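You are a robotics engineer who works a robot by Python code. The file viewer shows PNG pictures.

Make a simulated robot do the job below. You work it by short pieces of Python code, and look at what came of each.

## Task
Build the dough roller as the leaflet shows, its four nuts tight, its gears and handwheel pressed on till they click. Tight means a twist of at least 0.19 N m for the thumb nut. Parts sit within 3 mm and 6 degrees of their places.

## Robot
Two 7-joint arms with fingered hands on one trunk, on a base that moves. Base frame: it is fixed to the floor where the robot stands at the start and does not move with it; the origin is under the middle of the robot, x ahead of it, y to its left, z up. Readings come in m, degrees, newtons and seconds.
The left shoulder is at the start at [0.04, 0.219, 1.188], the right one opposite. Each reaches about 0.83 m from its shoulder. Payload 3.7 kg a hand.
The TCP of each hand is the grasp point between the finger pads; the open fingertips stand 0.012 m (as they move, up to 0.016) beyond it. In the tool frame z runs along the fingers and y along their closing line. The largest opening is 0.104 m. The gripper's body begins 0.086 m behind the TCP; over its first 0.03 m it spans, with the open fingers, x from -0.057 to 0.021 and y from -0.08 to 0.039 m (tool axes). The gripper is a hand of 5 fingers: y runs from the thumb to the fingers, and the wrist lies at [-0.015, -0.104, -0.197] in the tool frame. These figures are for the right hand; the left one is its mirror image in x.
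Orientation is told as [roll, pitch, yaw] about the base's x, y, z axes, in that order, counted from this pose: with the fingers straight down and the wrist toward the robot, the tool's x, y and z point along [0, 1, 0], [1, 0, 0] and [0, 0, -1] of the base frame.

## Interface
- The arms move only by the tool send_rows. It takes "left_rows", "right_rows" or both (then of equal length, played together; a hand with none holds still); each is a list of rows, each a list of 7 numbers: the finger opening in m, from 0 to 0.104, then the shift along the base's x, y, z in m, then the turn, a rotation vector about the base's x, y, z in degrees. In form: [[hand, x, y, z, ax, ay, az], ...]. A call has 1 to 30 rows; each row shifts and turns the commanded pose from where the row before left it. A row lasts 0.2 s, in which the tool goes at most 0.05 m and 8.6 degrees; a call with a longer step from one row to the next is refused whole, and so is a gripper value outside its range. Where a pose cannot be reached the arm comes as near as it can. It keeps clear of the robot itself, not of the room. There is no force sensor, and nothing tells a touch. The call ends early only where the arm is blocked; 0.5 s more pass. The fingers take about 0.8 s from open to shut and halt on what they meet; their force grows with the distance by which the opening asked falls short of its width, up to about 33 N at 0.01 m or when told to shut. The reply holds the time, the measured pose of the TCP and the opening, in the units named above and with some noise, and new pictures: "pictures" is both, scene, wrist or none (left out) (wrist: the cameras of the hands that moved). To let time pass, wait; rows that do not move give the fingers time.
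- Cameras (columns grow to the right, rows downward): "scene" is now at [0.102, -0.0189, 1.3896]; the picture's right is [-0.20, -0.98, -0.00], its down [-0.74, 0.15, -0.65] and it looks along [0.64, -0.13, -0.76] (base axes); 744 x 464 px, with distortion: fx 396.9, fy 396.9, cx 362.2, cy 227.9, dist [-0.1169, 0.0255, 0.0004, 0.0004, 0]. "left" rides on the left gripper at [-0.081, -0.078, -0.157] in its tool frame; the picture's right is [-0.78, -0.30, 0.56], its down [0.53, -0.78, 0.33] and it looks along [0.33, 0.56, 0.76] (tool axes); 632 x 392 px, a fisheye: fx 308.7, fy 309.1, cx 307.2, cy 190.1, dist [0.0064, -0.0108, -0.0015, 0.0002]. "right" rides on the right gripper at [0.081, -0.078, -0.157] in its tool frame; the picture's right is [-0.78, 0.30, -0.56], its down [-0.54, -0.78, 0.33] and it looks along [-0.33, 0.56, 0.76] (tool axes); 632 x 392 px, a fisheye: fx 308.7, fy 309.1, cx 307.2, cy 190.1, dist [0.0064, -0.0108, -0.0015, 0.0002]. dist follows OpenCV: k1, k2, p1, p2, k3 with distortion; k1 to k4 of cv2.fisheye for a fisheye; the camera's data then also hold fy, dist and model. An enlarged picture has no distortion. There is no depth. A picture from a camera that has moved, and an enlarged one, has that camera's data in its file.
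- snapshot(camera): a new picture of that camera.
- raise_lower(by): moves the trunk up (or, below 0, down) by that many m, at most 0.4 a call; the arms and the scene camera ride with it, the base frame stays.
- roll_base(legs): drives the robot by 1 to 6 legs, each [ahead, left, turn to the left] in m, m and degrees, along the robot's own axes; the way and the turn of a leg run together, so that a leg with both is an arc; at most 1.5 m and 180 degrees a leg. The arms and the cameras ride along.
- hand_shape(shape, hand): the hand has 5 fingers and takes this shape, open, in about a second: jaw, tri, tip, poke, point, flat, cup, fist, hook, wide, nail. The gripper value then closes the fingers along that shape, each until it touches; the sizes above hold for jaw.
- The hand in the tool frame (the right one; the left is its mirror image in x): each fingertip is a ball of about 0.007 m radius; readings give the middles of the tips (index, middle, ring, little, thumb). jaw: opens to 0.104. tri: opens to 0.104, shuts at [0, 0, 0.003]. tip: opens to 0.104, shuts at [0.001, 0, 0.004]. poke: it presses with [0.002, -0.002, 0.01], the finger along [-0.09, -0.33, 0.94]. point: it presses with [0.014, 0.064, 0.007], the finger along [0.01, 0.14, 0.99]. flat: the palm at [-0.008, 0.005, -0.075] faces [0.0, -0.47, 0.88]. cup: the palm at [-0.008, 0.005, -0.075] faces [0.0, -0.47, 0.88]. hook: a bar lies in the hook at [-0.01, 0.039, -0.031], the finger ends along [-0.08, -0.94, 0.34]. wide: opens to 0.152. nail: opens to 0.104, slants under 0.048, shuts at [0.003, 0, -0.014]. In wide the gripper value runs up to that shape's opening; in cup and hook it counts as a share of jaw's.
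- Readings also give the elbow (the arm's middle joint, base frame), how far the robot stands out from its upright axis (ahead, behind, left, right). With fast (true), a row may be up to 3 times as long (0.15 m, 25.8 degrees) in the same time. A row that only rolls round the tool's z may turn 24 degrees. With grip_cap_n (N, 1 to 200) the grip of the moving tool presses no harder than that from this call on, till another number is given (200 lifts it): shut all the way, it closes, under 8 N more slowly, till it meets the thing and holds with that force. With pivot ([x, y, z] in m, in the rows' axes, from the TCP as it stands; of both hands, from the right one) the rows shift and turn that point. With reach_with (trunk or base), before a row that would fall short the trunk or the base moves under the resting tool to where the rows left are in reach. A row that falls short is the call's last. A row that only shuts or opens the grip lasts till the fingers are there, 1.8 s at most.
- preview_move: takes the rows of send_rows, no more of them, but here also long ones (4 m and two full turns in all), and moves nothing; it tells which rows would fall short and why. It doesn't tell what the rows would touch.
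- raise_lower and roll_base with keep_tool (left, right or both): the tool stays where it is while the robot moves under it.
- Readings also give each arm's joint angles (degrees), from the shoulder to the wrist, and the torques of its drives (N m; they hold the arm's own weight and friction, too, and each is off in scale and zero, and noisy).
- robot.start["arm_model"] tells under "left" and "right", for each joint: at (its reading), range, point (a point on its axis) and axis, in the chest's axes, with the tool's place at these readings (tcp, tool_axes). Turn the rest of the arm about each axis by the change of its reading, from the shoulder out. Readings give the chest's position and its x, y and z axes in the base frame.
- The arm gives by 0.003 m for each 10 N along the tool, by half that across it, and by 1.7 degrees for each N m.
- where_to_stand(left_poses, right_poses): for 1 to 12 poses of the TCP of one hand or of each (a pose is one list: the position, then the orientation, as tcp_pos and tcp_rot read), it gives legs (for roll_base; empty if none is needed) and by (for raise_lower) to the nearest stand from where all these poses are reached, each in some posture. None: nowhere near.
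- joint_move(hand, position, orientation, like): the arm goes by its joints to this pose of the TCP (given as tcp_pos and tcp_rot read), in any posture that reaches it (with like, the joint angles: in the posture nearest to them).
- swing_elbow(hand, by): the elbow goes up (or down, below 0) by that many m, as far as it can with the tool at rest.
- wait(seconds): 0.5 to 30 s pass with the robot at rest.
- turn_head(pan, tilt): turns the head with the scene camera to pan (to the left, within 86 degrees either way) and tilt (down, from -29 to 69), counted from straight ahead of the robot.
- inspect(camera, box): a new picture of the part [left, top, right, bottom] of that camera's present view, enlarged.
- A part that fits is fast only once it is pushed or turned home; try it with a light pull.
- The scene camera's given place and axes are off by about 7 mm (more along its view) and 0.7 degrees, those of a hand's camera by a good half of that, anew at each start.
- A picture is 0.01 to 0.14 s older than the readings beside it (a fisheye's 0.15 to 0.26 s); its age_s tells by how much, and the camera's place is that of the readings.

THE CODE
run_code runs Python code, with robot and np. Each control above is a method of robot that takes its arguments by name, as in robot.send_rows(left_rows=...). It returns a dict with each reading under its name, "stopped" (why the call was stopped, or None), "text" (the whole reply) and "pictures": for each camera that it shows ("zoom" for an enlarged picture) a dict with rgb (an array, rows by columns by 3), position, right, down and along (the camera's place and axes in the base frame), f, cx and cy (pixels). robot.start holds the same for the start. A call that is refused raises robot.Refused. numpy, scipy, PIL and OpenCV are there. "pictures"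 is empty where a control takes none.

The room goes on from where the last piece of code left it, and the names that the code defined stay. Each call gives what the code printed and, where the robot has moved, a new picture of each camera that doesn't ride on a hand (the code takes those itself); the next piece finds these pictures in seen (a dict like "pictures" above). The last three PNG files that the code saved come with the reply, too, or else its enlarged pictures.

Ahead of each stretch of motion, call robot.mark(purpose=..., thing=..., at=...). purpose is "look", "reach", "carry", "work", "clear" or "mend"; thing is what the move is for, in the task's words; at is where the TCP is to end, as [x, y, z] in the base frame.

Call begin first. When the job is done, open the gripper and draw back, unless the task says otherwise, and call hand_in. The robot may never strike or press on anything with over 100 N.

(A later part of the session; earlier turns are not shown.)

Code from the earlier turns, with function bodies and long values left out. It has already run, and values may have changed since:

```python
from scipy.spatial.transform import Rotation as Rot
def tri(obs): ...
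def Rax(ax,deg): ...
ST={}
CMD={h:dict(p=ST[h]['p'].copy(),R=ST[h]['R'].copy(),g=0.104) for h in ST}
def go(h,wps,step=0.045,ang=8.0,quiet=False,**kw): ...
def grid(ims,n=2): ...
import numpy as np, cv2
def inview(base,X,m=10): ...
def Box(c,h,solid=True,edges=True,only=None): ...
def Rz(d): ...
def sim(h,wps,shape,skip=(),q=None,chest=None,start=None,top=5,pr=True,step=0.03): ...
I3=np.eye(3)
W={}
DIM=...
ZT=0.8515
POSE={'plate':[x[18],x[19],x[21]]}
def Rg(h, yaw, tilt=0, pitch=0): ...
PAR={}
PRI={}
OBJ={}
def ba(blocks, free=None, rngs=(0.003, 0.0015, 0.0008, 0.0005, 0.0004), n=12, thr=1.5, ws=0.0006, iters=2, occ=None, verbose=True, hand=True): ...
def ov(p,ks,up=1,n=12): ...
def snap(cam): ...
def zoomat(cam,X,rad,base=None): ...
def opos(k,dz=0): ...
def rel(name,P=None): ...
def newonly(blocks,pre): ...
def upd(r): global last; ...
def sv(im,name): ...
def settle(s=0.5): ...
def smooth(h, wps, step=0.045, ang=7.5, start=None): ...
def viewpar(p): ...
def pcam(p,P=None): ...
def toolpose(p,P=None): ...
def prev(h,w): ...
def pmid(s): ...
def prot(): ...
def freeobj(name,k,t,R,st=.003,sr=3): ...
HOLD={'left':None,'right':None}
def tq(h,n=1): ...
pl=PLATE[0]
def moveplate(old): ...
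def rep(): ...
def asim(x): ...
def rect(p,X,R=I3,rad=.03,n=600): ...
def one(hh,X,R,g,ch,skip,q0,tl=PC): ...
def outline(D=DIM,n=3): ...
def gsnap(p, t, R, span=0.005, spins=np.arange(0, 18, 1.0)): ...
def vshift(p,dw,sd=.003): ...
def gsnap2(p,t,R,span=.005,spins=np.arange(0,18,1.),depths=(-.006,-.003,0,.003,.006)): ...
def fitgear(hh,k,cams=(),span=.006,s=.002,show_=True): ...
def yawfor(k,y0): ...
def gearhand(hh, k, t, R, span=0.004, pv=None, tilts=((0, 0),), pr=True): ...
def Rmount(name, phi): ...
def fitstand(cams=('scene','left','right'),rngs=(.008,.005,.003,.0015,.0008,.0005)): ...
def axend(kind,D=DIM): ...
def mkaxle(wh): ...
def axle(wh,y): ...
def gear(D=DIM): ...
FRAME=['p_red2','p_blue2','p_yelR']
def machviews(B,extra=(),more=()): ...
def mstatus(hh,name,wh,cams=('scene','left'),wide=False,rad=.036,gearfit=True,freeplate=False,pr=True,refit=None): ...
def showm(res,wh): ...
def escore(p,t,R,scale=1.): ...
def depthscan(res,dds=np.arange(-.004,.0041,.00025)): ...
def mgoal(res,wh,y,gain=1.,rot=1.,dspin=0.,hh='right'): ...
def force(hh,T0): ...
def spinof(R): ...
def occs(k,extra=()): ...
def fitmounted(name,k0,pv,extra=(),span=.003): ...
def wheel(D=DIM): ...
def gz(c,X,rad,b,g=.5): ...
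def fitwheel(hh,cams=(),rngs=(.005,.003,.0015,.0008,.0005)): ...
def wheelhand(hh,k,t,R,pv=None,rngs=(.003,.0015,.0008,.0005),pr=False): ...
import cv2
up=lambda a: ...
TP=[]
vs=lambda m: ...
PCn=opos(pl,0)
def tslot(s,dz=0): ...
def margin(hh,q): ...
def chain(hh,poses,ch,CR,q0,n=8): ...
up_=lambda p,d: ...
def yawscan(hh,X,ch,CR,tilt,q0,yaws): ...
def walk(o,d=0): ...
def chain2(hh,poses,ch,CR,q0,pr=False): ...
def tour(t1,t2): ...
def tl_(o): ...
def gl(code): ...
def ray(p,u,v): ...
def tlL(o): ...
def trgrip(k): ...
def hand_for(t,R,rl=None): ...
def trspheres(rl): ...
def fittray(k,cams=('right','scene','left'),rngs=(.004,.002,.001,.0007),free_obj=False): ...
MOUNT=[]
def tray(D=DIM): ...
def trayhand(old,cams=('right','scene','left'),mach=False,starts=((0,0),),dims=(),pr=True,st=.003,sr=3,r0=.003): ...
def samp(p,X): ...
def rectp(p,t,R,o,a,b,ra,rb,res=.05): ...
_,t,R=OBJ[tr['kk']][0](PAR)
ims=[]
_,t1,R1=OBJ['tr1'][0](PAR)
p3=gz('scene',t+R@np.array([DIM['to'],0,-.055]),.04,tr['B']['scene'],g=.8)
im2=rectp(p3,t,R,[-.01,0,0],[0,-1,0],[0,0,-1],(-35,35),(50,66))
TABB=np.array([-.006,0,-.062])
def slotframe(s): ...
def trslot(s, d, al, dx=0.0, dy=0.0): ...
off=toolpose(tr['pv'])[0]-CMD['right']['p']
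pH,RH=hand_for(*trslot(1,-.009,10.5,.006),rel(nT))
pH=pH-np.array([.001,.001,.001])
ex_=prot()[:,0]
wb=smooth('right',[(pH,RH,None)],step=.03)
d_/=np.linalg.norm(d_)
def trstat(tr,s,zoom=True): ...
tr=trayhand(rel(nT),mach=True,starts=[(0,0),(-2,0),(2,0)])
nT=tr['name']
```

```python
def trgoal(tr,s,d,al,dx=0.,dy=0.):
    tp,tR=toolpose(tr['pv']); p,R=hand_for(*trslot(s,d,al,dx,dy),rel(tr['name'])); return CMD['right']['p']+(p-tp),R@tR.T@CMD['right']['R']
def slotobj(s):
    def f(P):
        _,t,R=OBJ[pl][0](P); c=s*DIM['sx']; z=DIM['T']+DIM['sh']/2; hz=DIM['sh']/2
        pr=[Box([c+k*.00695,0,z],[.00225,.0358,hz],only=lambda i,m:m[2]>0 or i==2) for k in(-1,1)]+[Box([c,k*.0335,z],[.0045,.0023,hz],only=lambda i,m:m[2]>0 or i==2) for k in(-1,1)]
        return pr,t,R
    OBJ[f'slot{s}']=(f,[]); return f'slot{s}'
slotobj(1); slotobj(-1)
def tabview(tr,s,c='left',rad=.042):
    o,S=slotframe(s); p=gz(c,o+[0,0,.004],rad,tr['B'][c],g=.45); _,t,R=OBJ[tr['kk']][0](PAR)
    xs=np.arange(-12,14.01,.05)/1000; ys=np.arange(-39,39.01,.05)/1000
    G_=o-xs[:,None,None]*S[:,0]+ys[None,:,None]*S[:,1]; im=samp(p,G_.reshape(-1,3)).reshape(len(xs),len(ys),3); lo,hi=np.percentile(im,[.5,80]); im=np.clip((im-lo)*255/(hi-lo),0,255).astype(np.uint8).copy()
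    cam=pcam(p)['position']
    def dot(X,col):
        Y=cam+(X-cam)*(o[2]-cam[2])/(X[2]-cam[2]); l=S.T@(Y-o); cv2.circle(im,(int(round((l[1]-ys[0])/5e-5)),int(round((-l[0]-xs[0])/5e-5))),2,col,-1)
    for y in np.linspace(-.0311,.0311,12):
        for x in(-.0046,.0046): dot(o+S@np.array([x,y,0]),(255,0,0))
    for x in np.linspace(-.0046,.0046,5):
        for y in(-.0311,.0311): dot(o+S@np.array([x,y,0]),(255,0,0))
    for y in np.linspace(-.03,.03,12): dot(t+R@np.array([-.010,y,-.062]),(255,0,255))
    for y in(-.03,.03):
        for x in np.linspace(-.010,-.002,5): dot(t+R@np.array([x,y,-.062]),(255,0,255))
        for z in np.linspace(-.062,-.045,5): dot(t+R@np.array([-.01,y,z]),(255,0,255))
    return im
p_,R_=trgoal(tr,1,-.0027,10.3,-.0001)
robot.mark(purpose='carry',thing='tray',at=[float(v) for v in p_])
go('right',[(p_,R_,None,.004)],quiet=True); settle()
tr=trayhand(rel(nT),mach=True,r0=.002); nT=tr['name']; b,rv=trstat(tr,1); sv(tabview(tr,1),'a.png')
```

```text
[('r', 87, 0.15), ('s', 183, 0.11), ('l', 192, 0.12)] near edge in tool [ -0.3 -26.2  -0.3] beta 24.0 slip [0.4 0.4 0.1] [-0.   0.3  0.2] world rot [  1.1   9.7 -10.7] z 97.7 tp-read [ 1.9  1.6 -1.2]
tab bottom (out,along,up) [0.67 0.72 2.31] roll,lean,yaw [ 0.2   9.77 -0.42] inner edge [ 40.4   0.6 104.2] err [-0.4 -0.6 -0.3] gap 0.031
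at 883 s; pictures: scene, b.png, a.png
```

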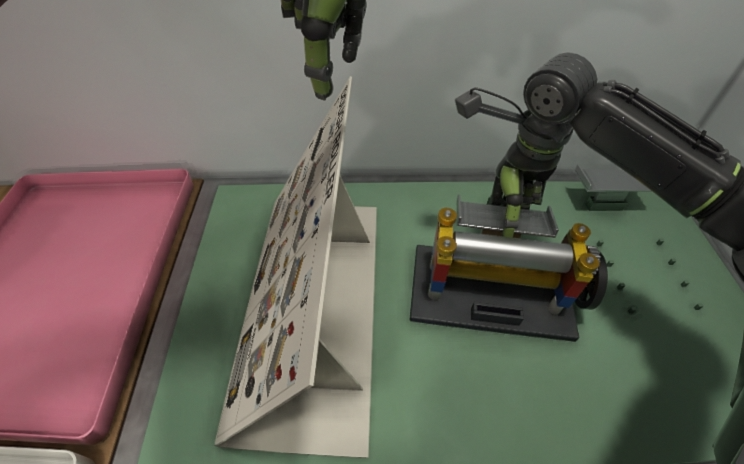

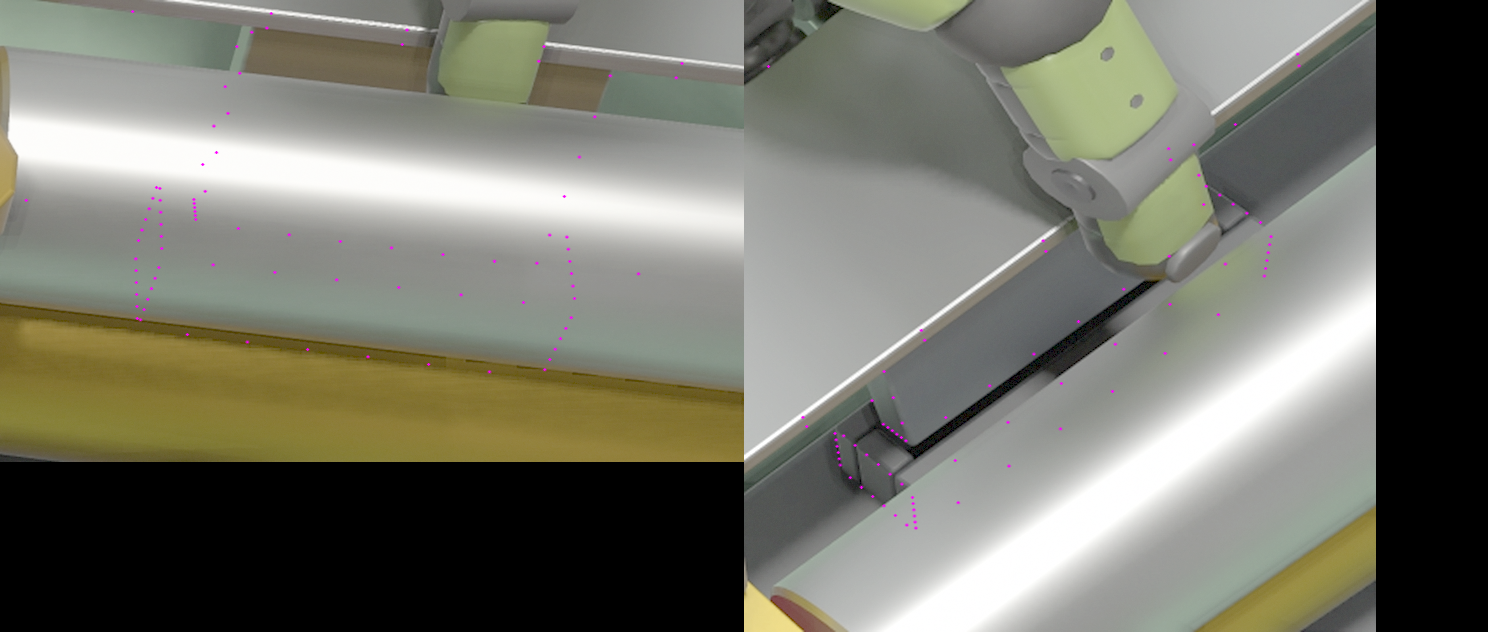

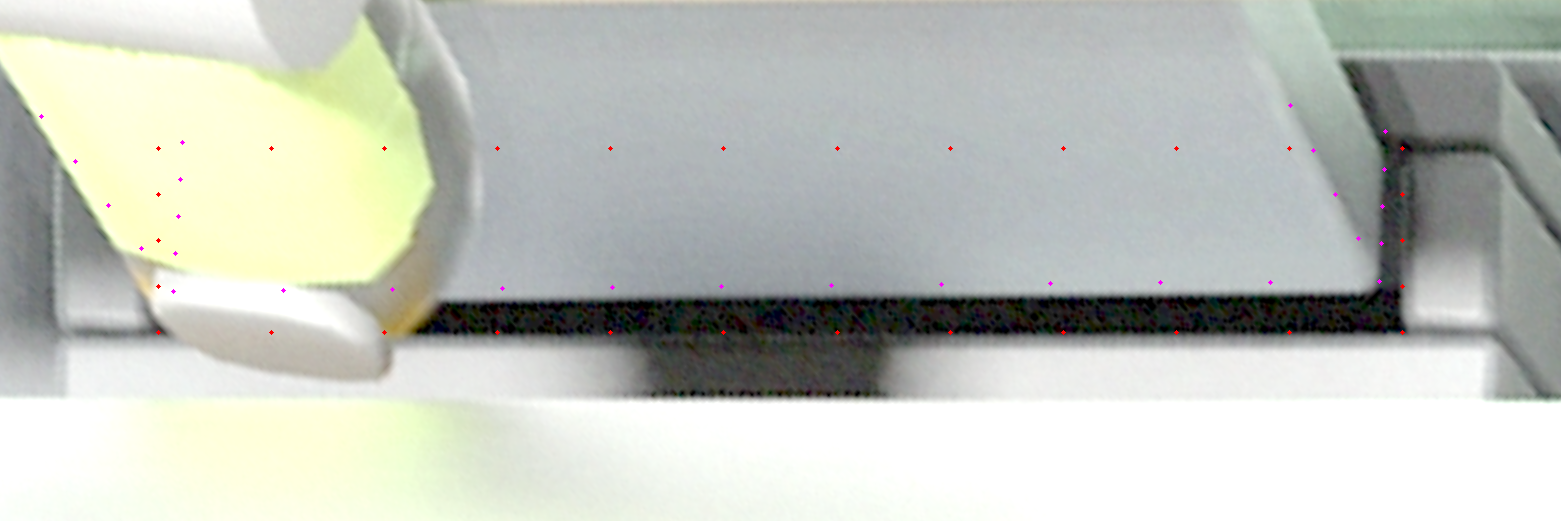

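```python
T0=tq('right')
p_,R_=trgoal(tr,1,.003,9.5,.0006)
robot.mark(purpose='carry',thing='tray',at=[float(v) for v in p_])
go('right',[(p_,R_,None,.0018)],quiet=True); settle()
tr=trayhand(rel(nT),mach=True,r0=.002); nT=tr['name']; b,rv=trstat(tr,1); sv(tabview(tr,1),'a.png'); print(force('right',T0))
```

```text
[('r', 86, 0.17), ('s', 179, 0.09), ('l', 192, 0.15)] near edge in tool [ -0.4 -26.2  -0.4] beta 23.9 slip [-0.   0.1  0. ] [ 0.1  0.1 -0.3] world rot [  1.2   9.9 -10.5] z 92.3 tp-read [ 2.6  1.4 -1.3]
tab bottom (out,along,up) [ 0.05  0.41 -3.  ] roll,lean,yaw [ 0.35  9.97 -0.19] inner edge [40.   0.1 98.9] err [-1.  -0.4 -0.3] gap 0.031
[ 0.1 -0.1 -0.4]
at 885 s; pictures: scene, b.png, a.png
```

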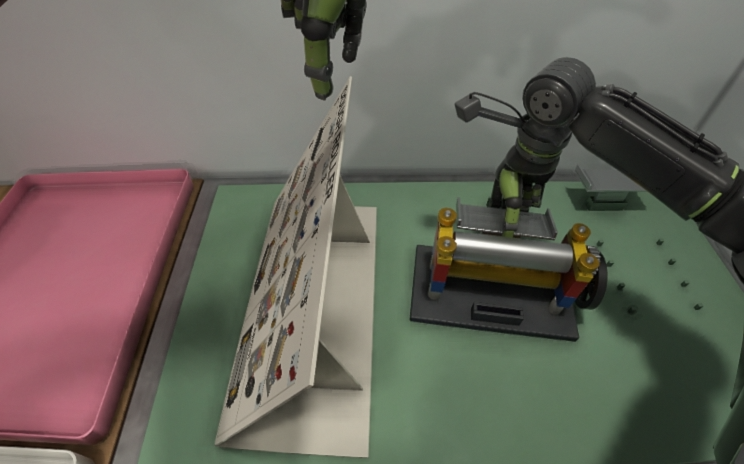

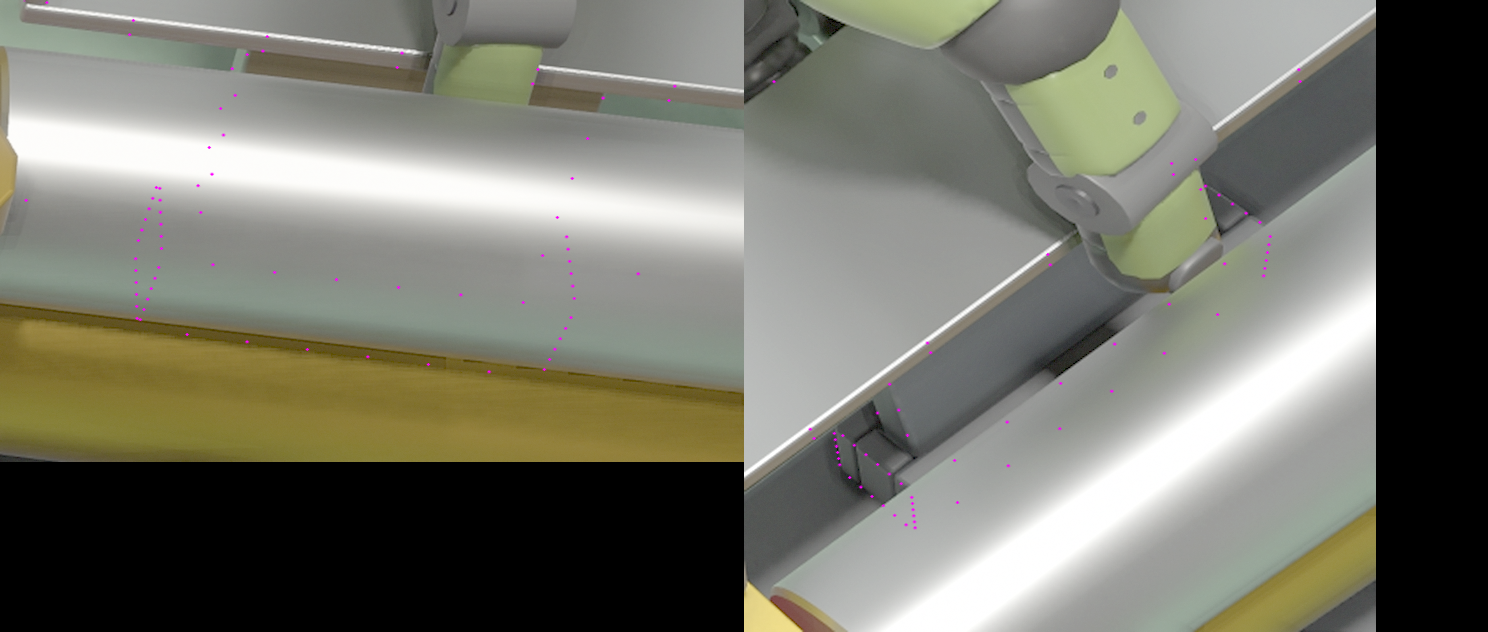

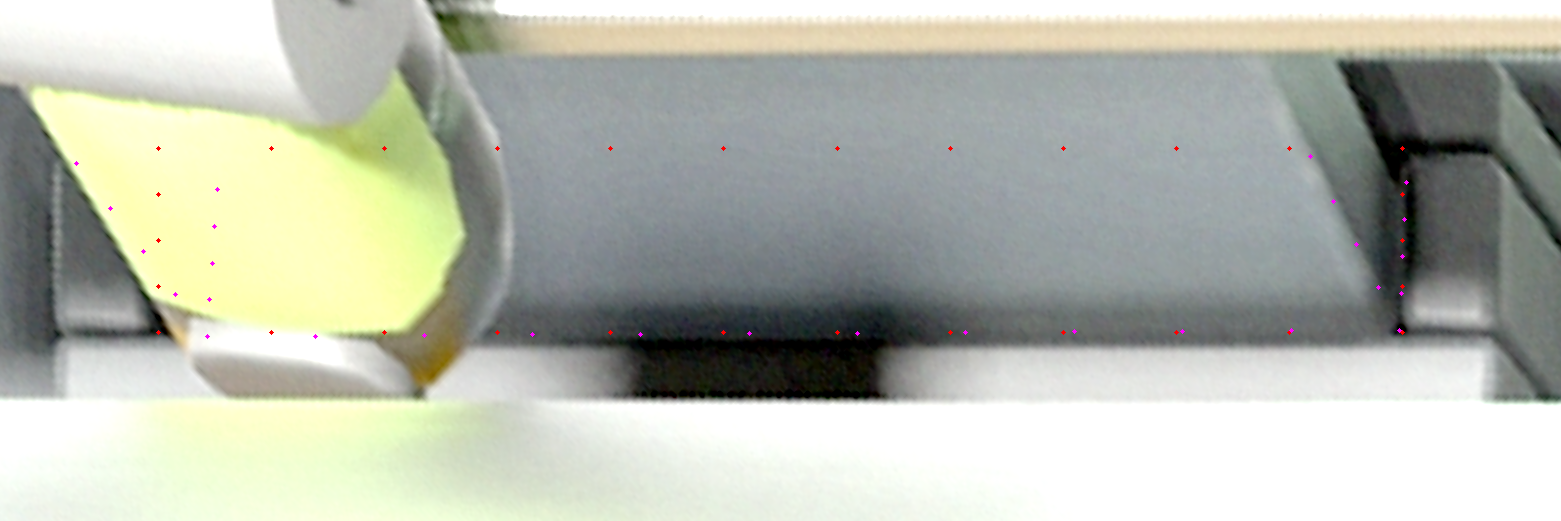

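```python
_,t,R=OBJ[tr['kk']][0](PAR); Xt=t+R@np.array([-.038,0,.008])
ZT_=[gz(c,Xt,.025,tr['B'][c],g=.6) for c in('right','left','scene')]
sv(grid([z['rgb'] for z in ZT_],2),'a.png')
```

```text
at 885 s; pictures: a.png
```

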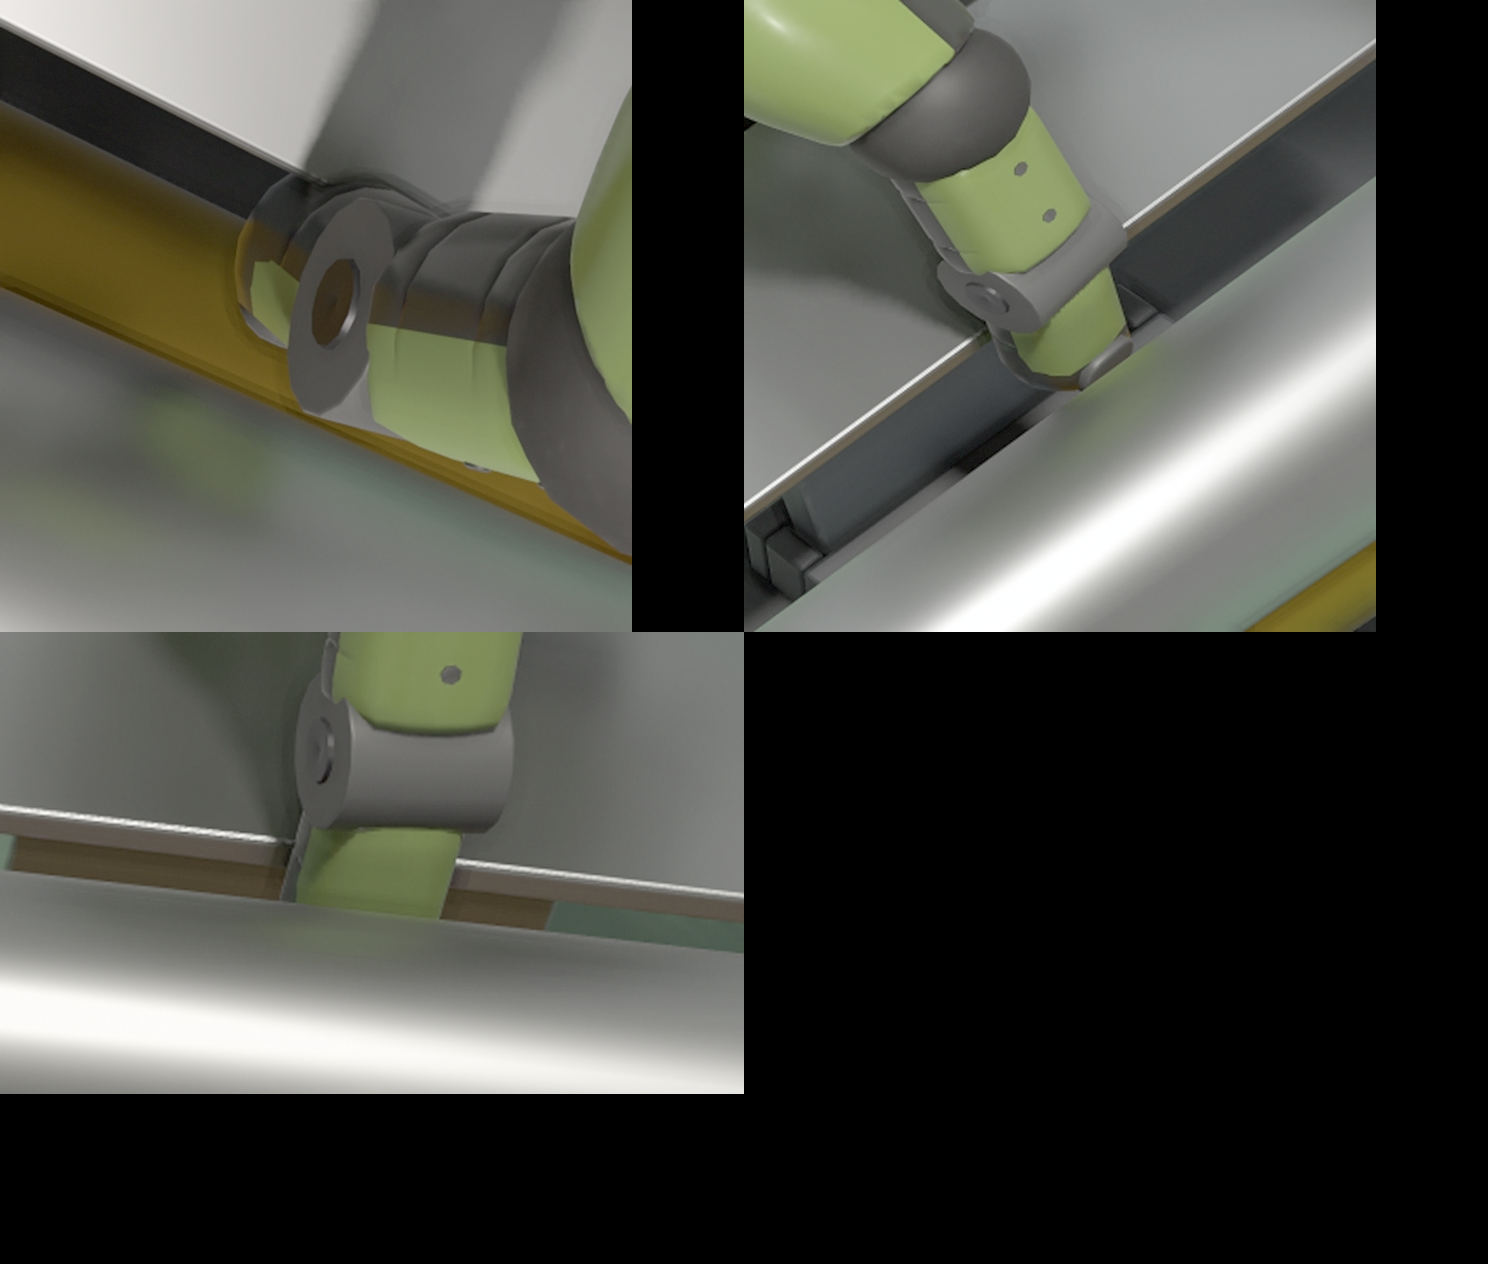

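```python
X,rs=tri([(pcam(ZT_[0]),334,303),(pcam(ZT_[1]),244,298),(pcam(ZT_[2]),318,120)])[:2]; print(rs)
ipT=R.T@(X-t); o0=np.array([PCn[0],PCn[1],ZT]); print('IP in tray',(ipT*1000).round(1),'in plate',(prot().T@(X-o0)*1000).round(1))
tp,tR=toolpose(tr['pv']); print('IP in tool',(tR.T@(X-tp)*1000).round(1),last['right_fingertips'][4])
tipT=R.T@(tp+tR@(np.array(last['right_fingertips'][4])+[0,-.0008,.002])-t); print('tip in tray',(tipT*1000).round(1))
cS=prot().T@(axle('S',0)-o0); cG=prot().T@(axle('G',0)-o0); print(cS,cG)
for d in(.003,.008,.010,.012,.014,.016,.0214):
    al=min(10,np.degrees(np.arctan(.0011/d))); t_,R_=trslot(1,d,al,.0006); pts=[prot().T@(t_+R_@(tipT+(ipT-tipT)*u)-o0) for u in np.linspace(0,1,6)]
    print(d,round(al,1),'upper',round(min(np.hypot(*(p-cS)[[0,2]]) for p in pts)*1000-29,1),'lower',round(min(np.hypot(*(p-cG)[[0,2]]) for p in pts)*1000-29,1))
```

```text
[3.3889833691950904e-05, 0.00010904375615243081, 0.00014065701875641735]
IP in tray [-35.5   8.3  20.4] in plate [ 37.6   8.3 118.6]
IP in tool [  7.3 -39.3 -15.5] [0.0005, -0.03, 0.0022]
tip in tray [-35.8   1.   -0.9]
[ 0.0011 -0.0007  0.1063] [ 0.0013 -0.0001  0.0647]
0.003 10 upper 4.9 lower 17.4
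0.008 7.8 upper 2.9 lower 11.4
0.01 6.3 upper 1.2 lower 8.4
0.012 5.2 upper 0.0 lower 6.0
0.014 4.5 upper -0.7 lower 3.9
0.016 3.9 upper -1.4 lower 2.1
0.0214 2.9 upper -1.6 lower -1.8
at 885 s; pictures: none, as the robot has not moved
```

```python
pa,Ra=trgoal(tr,1,.0065,8.3,.0007); p_,R_=trgoal(tr,1,.0097,6.5,.0007)
robot.mark(purpose='carry',thing='tray',at=[float(v) for v in p_])
go('right',[(pa,Ra,None,.002),(p_,R_,None,.002)],quiet=True); settle()
tr=trayhand(rel(nT),mach=True,r0=.002); nT=tr['name']; b,rv=trstat(tr,1,False); print(force('right',T0))
```

```text
[('r', 87, 0.15), ('s', 145, 0.14), ('l', 178, 0.2)] near edge in tool [ -0.2 -26.2  -0.3] beta 23.4 slip [0.1 0.1 0.3] [0.4 0.4 0.2] world rot [  0.7   6.8 -10.3] z 86.0 tp-read [ 2.5  0.9 -1. ]
tab bottom (out,along,up) [ -0.64   0.2  -10.17] roll,lean,yaw [ 0.11  6.78 -0.04] inner edge [35.6  0.1 91. ] err [-1.4  0.1 -0.7] gap 0.031
[ 1.4 -0.5 -0.7]
at 886 s; pictures: scene, a.png
```

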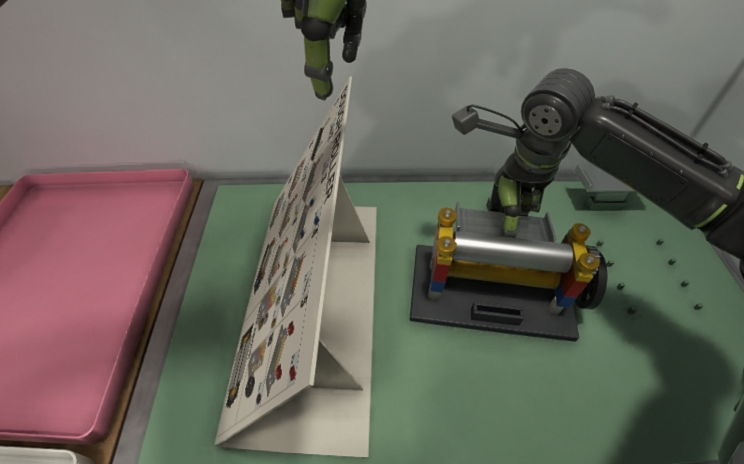

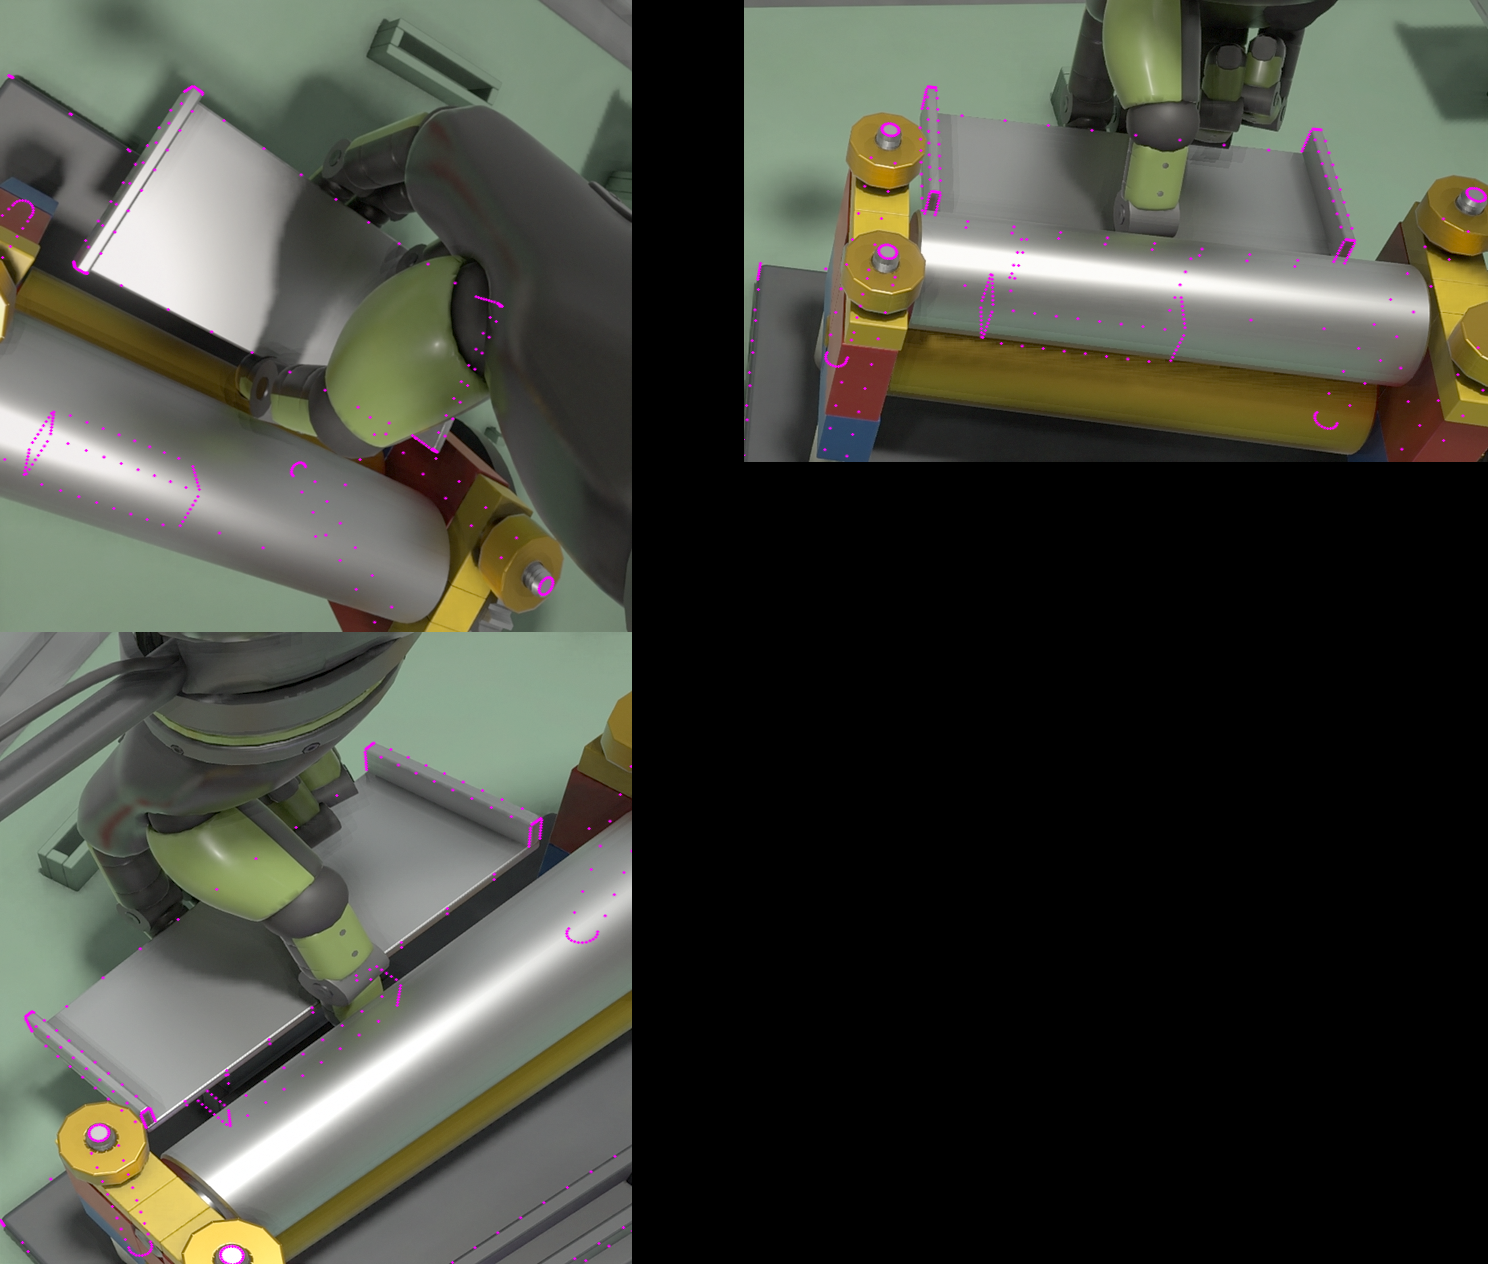

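```python
def trrelease(s):
    o,S=slotframe(s); R=CMD['right']['R']; p0=CMD['right']['p'].copy(); d=R[:,1]*.012+S@np.array([.003,0,.015])
    robot.mark(purpose='clear',thing='tray',at=[float(v) for v in p0+d])
    go('right',[(None,None,.046)],quiet=True); print(ST['right']['g'],last['right_fingertips'])
    go('right',[(p0+d*(i+1)/6,None,.046+.004*(i+1),.02) for i in range(6)],quiet=True); settle(); print(ST['right']['g'],last['right_fingertips'])
def trfree(name,s,guesses,cams=('right','scene','left')):
    B={c:snap(c) for c in cams}; nb=[]; o,S=slotframe(s); t0,R0=trslot(s,*guesses[0])
    for c in B:
        for m in viewpar(B[c])[:3]: PRI[m]=(0.,.003 if c!='scene' else .001)
        for X_,rad,ks_ in((pmid('L')-[0,0,.03],.062,FRAME+['studs']),(pmid('R')-[0,0,.03],.062,FRAME+['studs']),(opos(pl,.02),.15,[pl])):
            if not inview(B[c],X_,3): continue
            p=zoomat(c,X_,rad,B[c]); ex=[(tray(),t0,R0)]+[W[k] for k in MOUNT]
            for k in ks_: q=dict(p); q['occ']=occs(k,ex); nb.append((q,k))
    vs=lambda m:m.startswith('v(') and newonly(nb,[])(m); ba(nb,free=vs,rngs=(.003,.0015,.0008),verbose=False,n=6); pg=[]
    for c in B:
        if inview(B[c],t0,3): p=gz(c,t0,.088,B[c],g=.7); p['occ']=occs('',[OBJ[pl][0](PAR)]); pg.append(p)
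    best=None
    for i,g in enumerate(guesses):
        k=freeobj(f'{name}_{i}','tray1',*trslot(s,*g),.003,3); ba([(p,k) for p in pg],free=lambda m:m.startswith(k+'.'),rngs=(.002,.001,.0006),verbose=False,n=10,thr=1.)
        n=sum(x[2] for x in ba.stats); sc=sum(x[2]*x[3] for x in ba.stats)/max(n,1)-n*.0004
        if best is None or sc<best[0]: best=(sc,k,[(x[1][0],x[2],x[3]) for x in ba.stats])
    k=best[1]; print(best); sv(grid([ov(p,[k],n=8) for p in pg],2),'a.png'); r=dict(kk=k,B=B,pv=B.get('right')); trstat(r,s,False); return r
trrelease(1); HOLD['right']=None
fr=trfree('tF1',1,[(.0102,6.8),(.014,5),(.018,3.6),(.0214,2.8)])
```

```text
0.0491 [[0.0084, 0.0296, 0.0046], [-0.0089, 0.0301, 0.0043], [-0.0248, -0.0071, -0.058], [-0.0357, -0.0067, -0.0644], [-0.0004, -0.0343, 0.003]]
0.0692 [[0.0096, 0.0414, 0.0042], [-0.0084, 0.0423, 0.0048], [-0.0257, -0.0077, -0.0552], [-0.0361, -0.0084, -0.0618], [0.0001, -0.0429, 0.0033]]
(0.09088524590163936, 'tF1_3', [('r', 45, 0.52), ('s', 89, 0.14), ('l', 171, 0.17)])
tab bottom (out,along,up) [ -0.52   0.2  -20.8 ] roll,lean,yaw [0.12 2.99 0.08] inner edge [31.4  0.  79.1] err [-0.5 -0.1 -2.2] gap 0.0692
at 890 s; pictures: scene, a.png
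```

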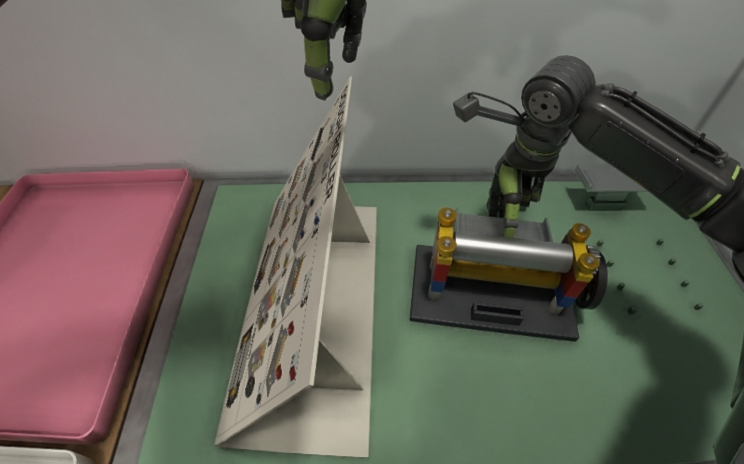

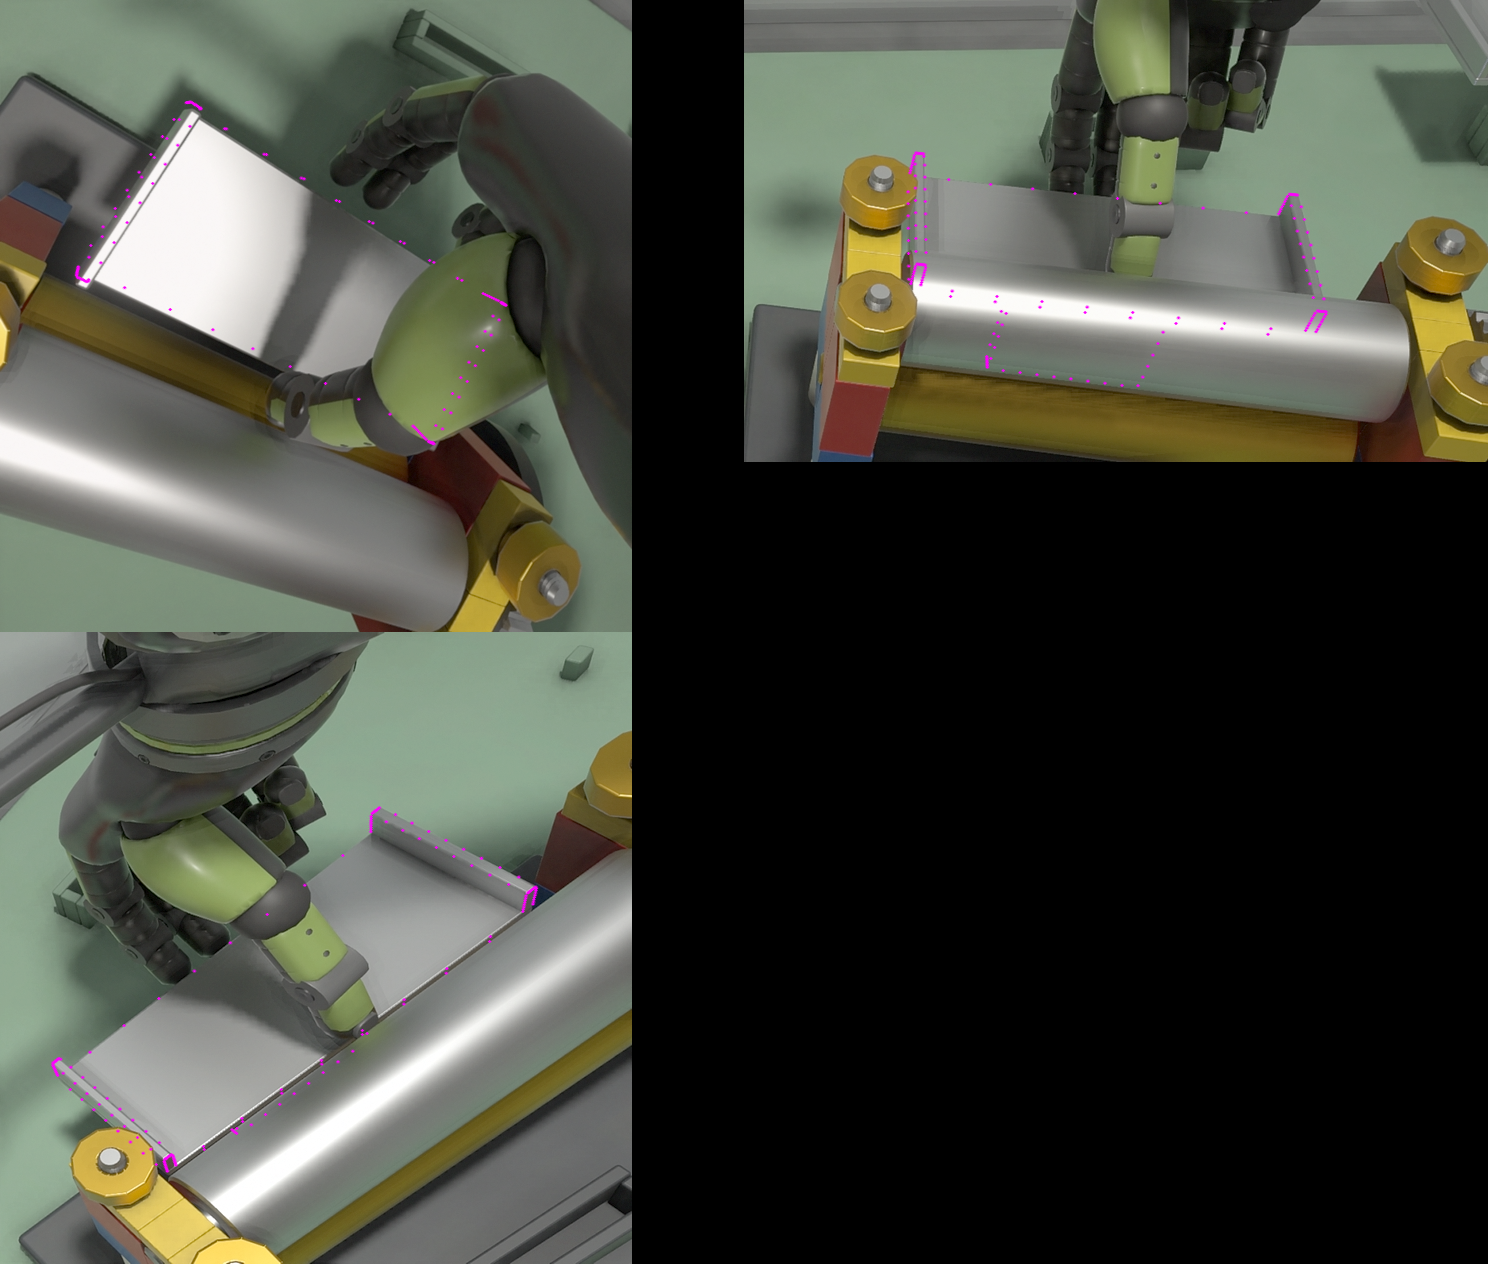

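```python
def trfree(name,s,guesses,cams=('right','scene','left')):
    B={c:snap(c) for c in cams}; nb=[]; o,S=slotframe(s); t0,R0=trslot(s,*guesses[0])
    for c in B:
        for m in viewpar(B[c])[:3]: PRI[m]=(0.,.003 if c!='scene' else .001)
        if c=='right':
            for m,v in zip(viewpar(B[c])[:3],VS0): PAR[m]=v
        for X_,rad,ks_ in((pmid('L')-[0,0,.03],.062,FRAME+['studs']),(pmid('R')-[0,0,.03],.062,FRAME+['studs']),(opos(pl,.02),.15,[pl])):
            if not inview(B[c],X_,3): continue
            p=zoomat(c,X_,rad,B[c]); ex=[(tray(),t0,R0)]+[W[k] for k in MOUNT]
            for k in ks_: q=dict(p); q['occ']=occs(k,ex); nb.append((q,k))
    vs=lambda m:m.startswith('v(') and newonly(nb,[])(m); ba(nb,free=vs,rngs=(.003,.0015,.0008),verbose=False,n=6); pg=[]
    for c in B:
        if inview(B[c],t0,3): p=gz(c,t0,.088,B[c],g=.7); p['occ']=occs('',[OBJ[pl][0](PAR)]); pg.append(p)
    best=None
    for i,g in enumerate(guesses):
        k=freeobj(f'{name}_{i}','tray1',*trslot(s,*g),.003,3); ba([(p,k) for p in pg],free=lambda m:m.startswith(k+'.'),rngs=(.002,.001,.0006),verbose=False,n=10,thr=1.)
        n=sum(x[2] for x in ba.stats); sc=sum(x[2]*x[3] for x in ba.stats)/max(n,1)-n*.0004
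        if best is None or sc<best[0]: best=(sc,k)
    k=best[1]; ba(nb+[(p,k) for p in pg],free=lambda m:vs(m) or m.startswith(k+'.'),rngs=(.0015,.0008,.0005),verbose=False,n=8,thr=1.)
    print([(x[0][:4],x[1][0],x[2],x[3]) for x in ba.stats if x[0]==k or(x[1]=='right' and x[2]>10)]); sv(grid([ov(p,[k,'studs'],n=8) for p in pg],2),'a.png'); r=dict(kk=k,B=B,pv=B.get('right')); trstat(r,s,False)
    _,t,R=OBJ[k][0](PAR); print('sheet centre off its place',(S.T@(t-trslot(s,DIM['sh'],0)[0])*1000).round(2)); return r
VS0=[PAR[m] for m in viewpar(tr['pv'])[:3]]; print(VS0)
fr=trfree('tF1b',1,[(.0212,2.9)])
tp,tR=toolpose(fr['pv']); o,S=slotframe(1)
for i in(0,1,4): print(i,((S.T@(tp+tR@(np.array(last['right_fingertips'][i])+[0,-.0008,.002])-o)+[DIM['sx'],0,DIM['T']+DIM['sh']])*1000).round(1))
```

```text
[0.0004098222190012781, -0.0007171081234945956, 0.0008321851503087575]
[('stud', 'r', 52, 0.12), ('plat', 'r', 90, 0.61), ('tF1b', 'r', 75, 0.23), ('tF1b', 's', 69, 0.11), ('tF1b', 'l', 134, 0.17)]
tab bottom (out,along,up) [ -0.51   0.21 -20.8 ] roll,lean,yaw [0.05 2.92 0.02] inner edge [31.3  0.1 79.1] err [-0.5 -0.1 -2.2] gap 0.0692
sheet centre off its place [2.64 0.15 0.27]
0 [104.    8.8  60.3]
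1 [104.4  -9.2  59.9]
4 [ 31.4   1.1 103.5]
at 890 s; pictures: a.png
```

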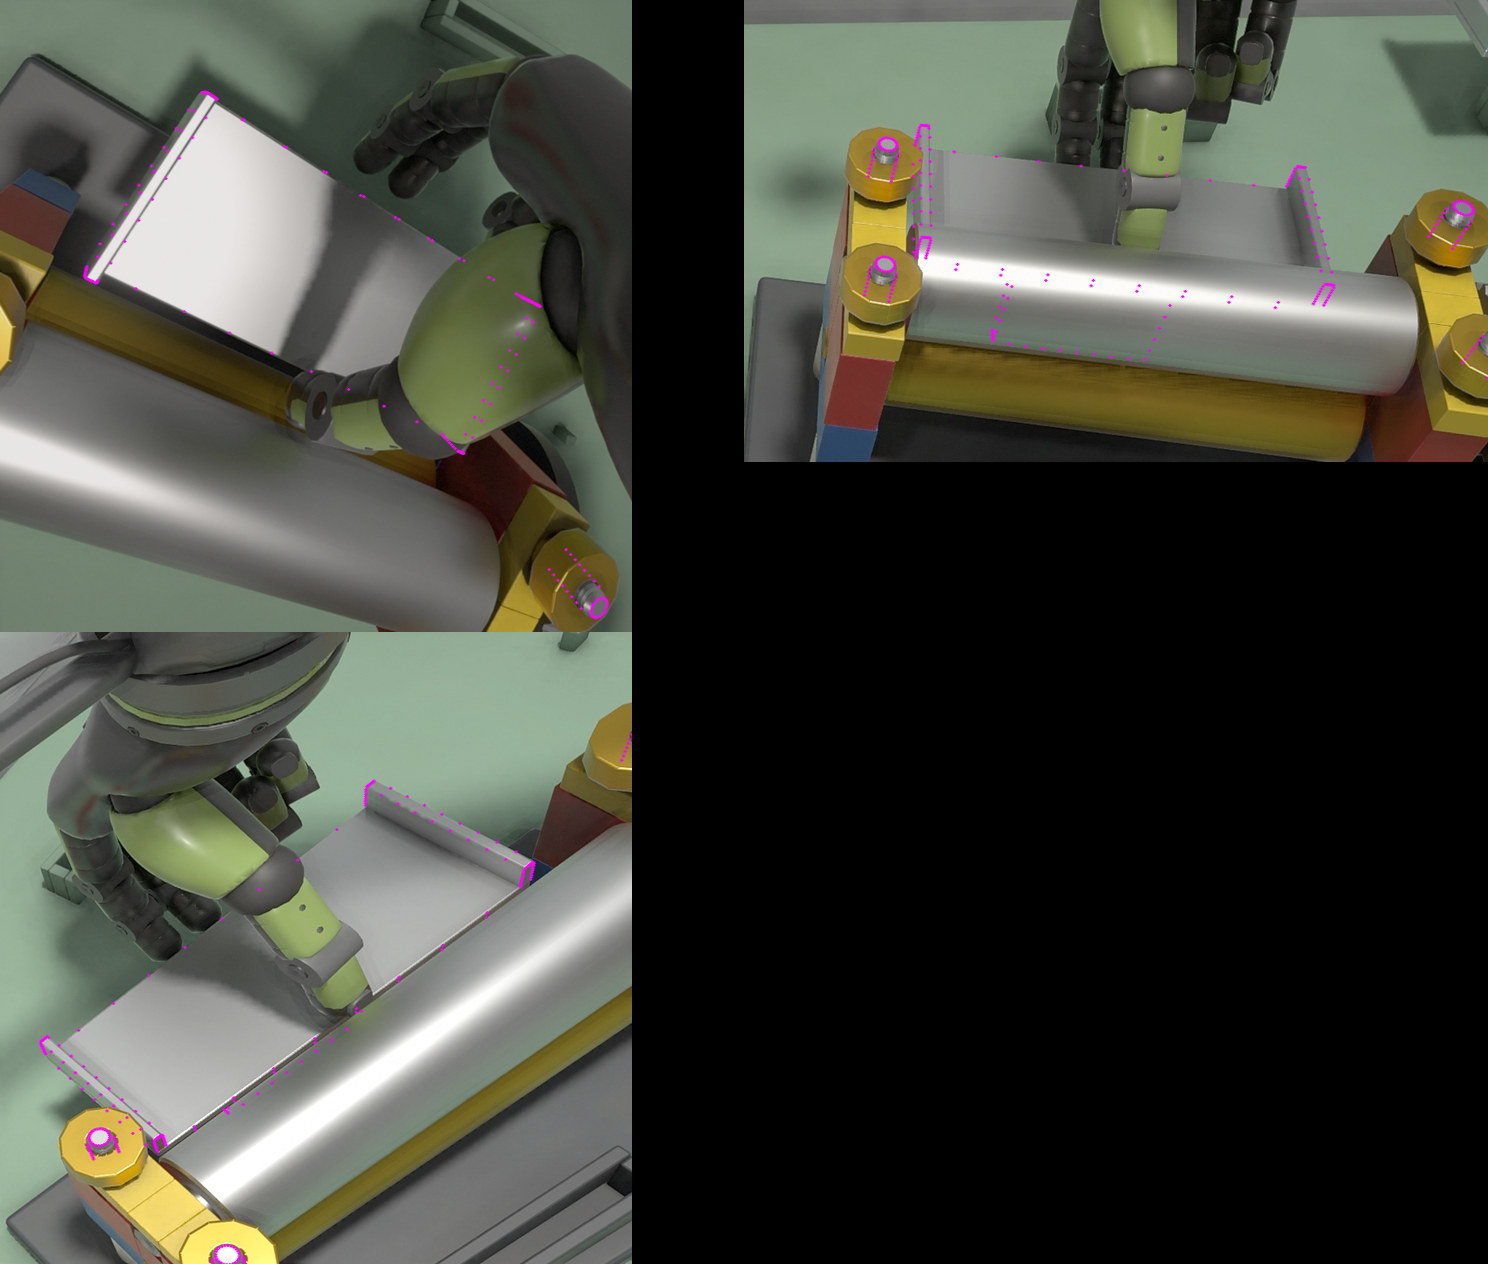

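```python
W['trF']=OBJ[fr['kk']][0](PAR); MOUNT=['trF']; W.pop('tray1',None); POSE.pop('tray1',None)
W['hold1']=([Box([0,0,.011],[.01,.037,.011])],np.array([.802,-.2314,ZT]),I3)
def thumb_at(pv,s):
    tp,tR=toolpose(pv); o,S=slotframe(s); return S.T@(tp+tR@(np.array(last['right_fingertips'][4])+[0,-.0008,.002])-o)+[DIM['sx'],0,DIM['T']+DIM['sh']]
def pressrows(pv,s):
    o,S=slotframe(s); th=thumb_at(pv,s); e=ST['right']['p']-CMD['right']['p']; f=lambda x,z:CMD['right']['p']+S@(np.array([x/1000,th[1],z/1000])-th)+[0,0,e[2]+.0004]
    return [(f(42,94),None,None,.008),(f(42,87),None,None,.0035),(f(35,85.5),None,None,.0025),(None,None,None)],f
wp,f_=pressrows(fr['pv'],1)
pG2,RG2=trgrip('tr2'); pP2=pG2-RG2[:,2]*.04-np.array([.001,.001,0]); R0_=CMD['right']['R']
ww=smooth('right',[(f_(43,112),R0_,None),(np.array([.745,-.27,.995]),Rg('right',-6,0,-24),.074),(pP2+[0,.04,.028],None,.078),(pP2,RG2,.078)],start=dict(p=wp[2][0],R=R0_,g=.07))
q,end,o,e=sim('right',wp,'tri',top=4); q,end,o,e=sim('right',ww,'tri',q=q,start=end,top=8,step=.01); print(len(ww),prev('right',wp+ww))
```

```text
right n 4 ikerr 0.000 q [ 64.  57. -61.  97.  70. -95.  55.] elbow [ 0.48 -0.38  1.11] [(-2, 'trF', 'thumbtip', 2), (10, 'rollS', 'thumb', 2), (14, 'rollG', 'thumbtip', 2), (35, 'table', 'indextip', 2)]
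right n 40 ikerr 0.000 q [ 74.  56. -56.  40.  72. -77. -11.] elbow [ 0.49 -0.37  1.15] [(5, 'trF', 'thumbtip', 0), (13, 'rollS', 'thumbtip', 0), (15, 'tray2', 'middletip', 39), (20, 'backwall', 'palm', 34), (20, 'rollG', 'thumbtip', 0), (43, 'table', 'indextip', 0), (46, 'plate', 'indextip', 0), (47, 'nut@FR', 'thumbtip', 11)]
8 every row is in reach
at 890 s; pictures: scene
```

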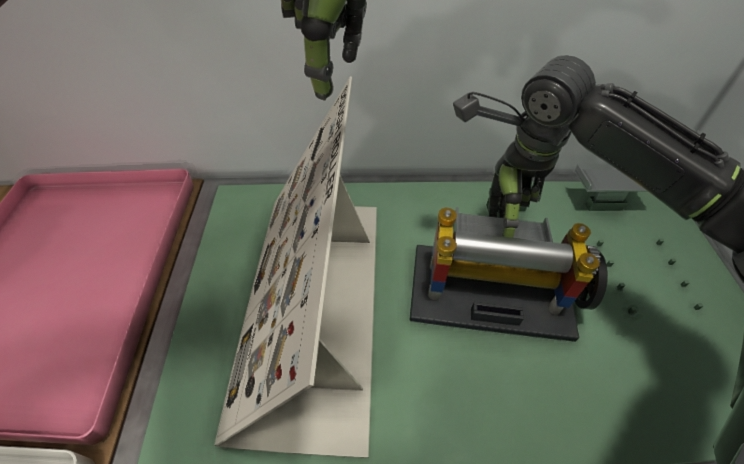

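```python
T0=tq('right')
robot.mark(purpose='work',thing='tray',at=[float(v) for v in wp[2][0]])
go('right',wp[:3],quiet=True); settle(); print(force('right',T0))
fr=trfree('tF1c',1,[(.0214,-2.5),(.0214,0),(.0214,2.5)]); print((thumb_at(fr['pv'],1)*1000).round(1),last['right_fingertips'][4])
```

```text
[-0.3 -0.1 -2.4]
[('stud', 'r', 52, 0.19), ('plat', 'r', 91, 0.71), ('tF1c', 'r', 87, 0.28), ('tF1c', 's', 63, 0.15), ('tF1c', 'l', 74, 0.16)]
tab bottom (out,along,up) [ -0.65   0.01 -20.44] roll,lean,yaw [-0.1  -2.16 -0.09] inner edge [25.5  0.2 77.4] err [-0.8  0.2 -0.4] gap 0.0681
sheet centre off its place [-2.99  0.11  1.2 ]
[35.1  0.9 84.9] [0.0001, -0.0429, 0.0033]
at 892 s; pictures: scene, a.png
```

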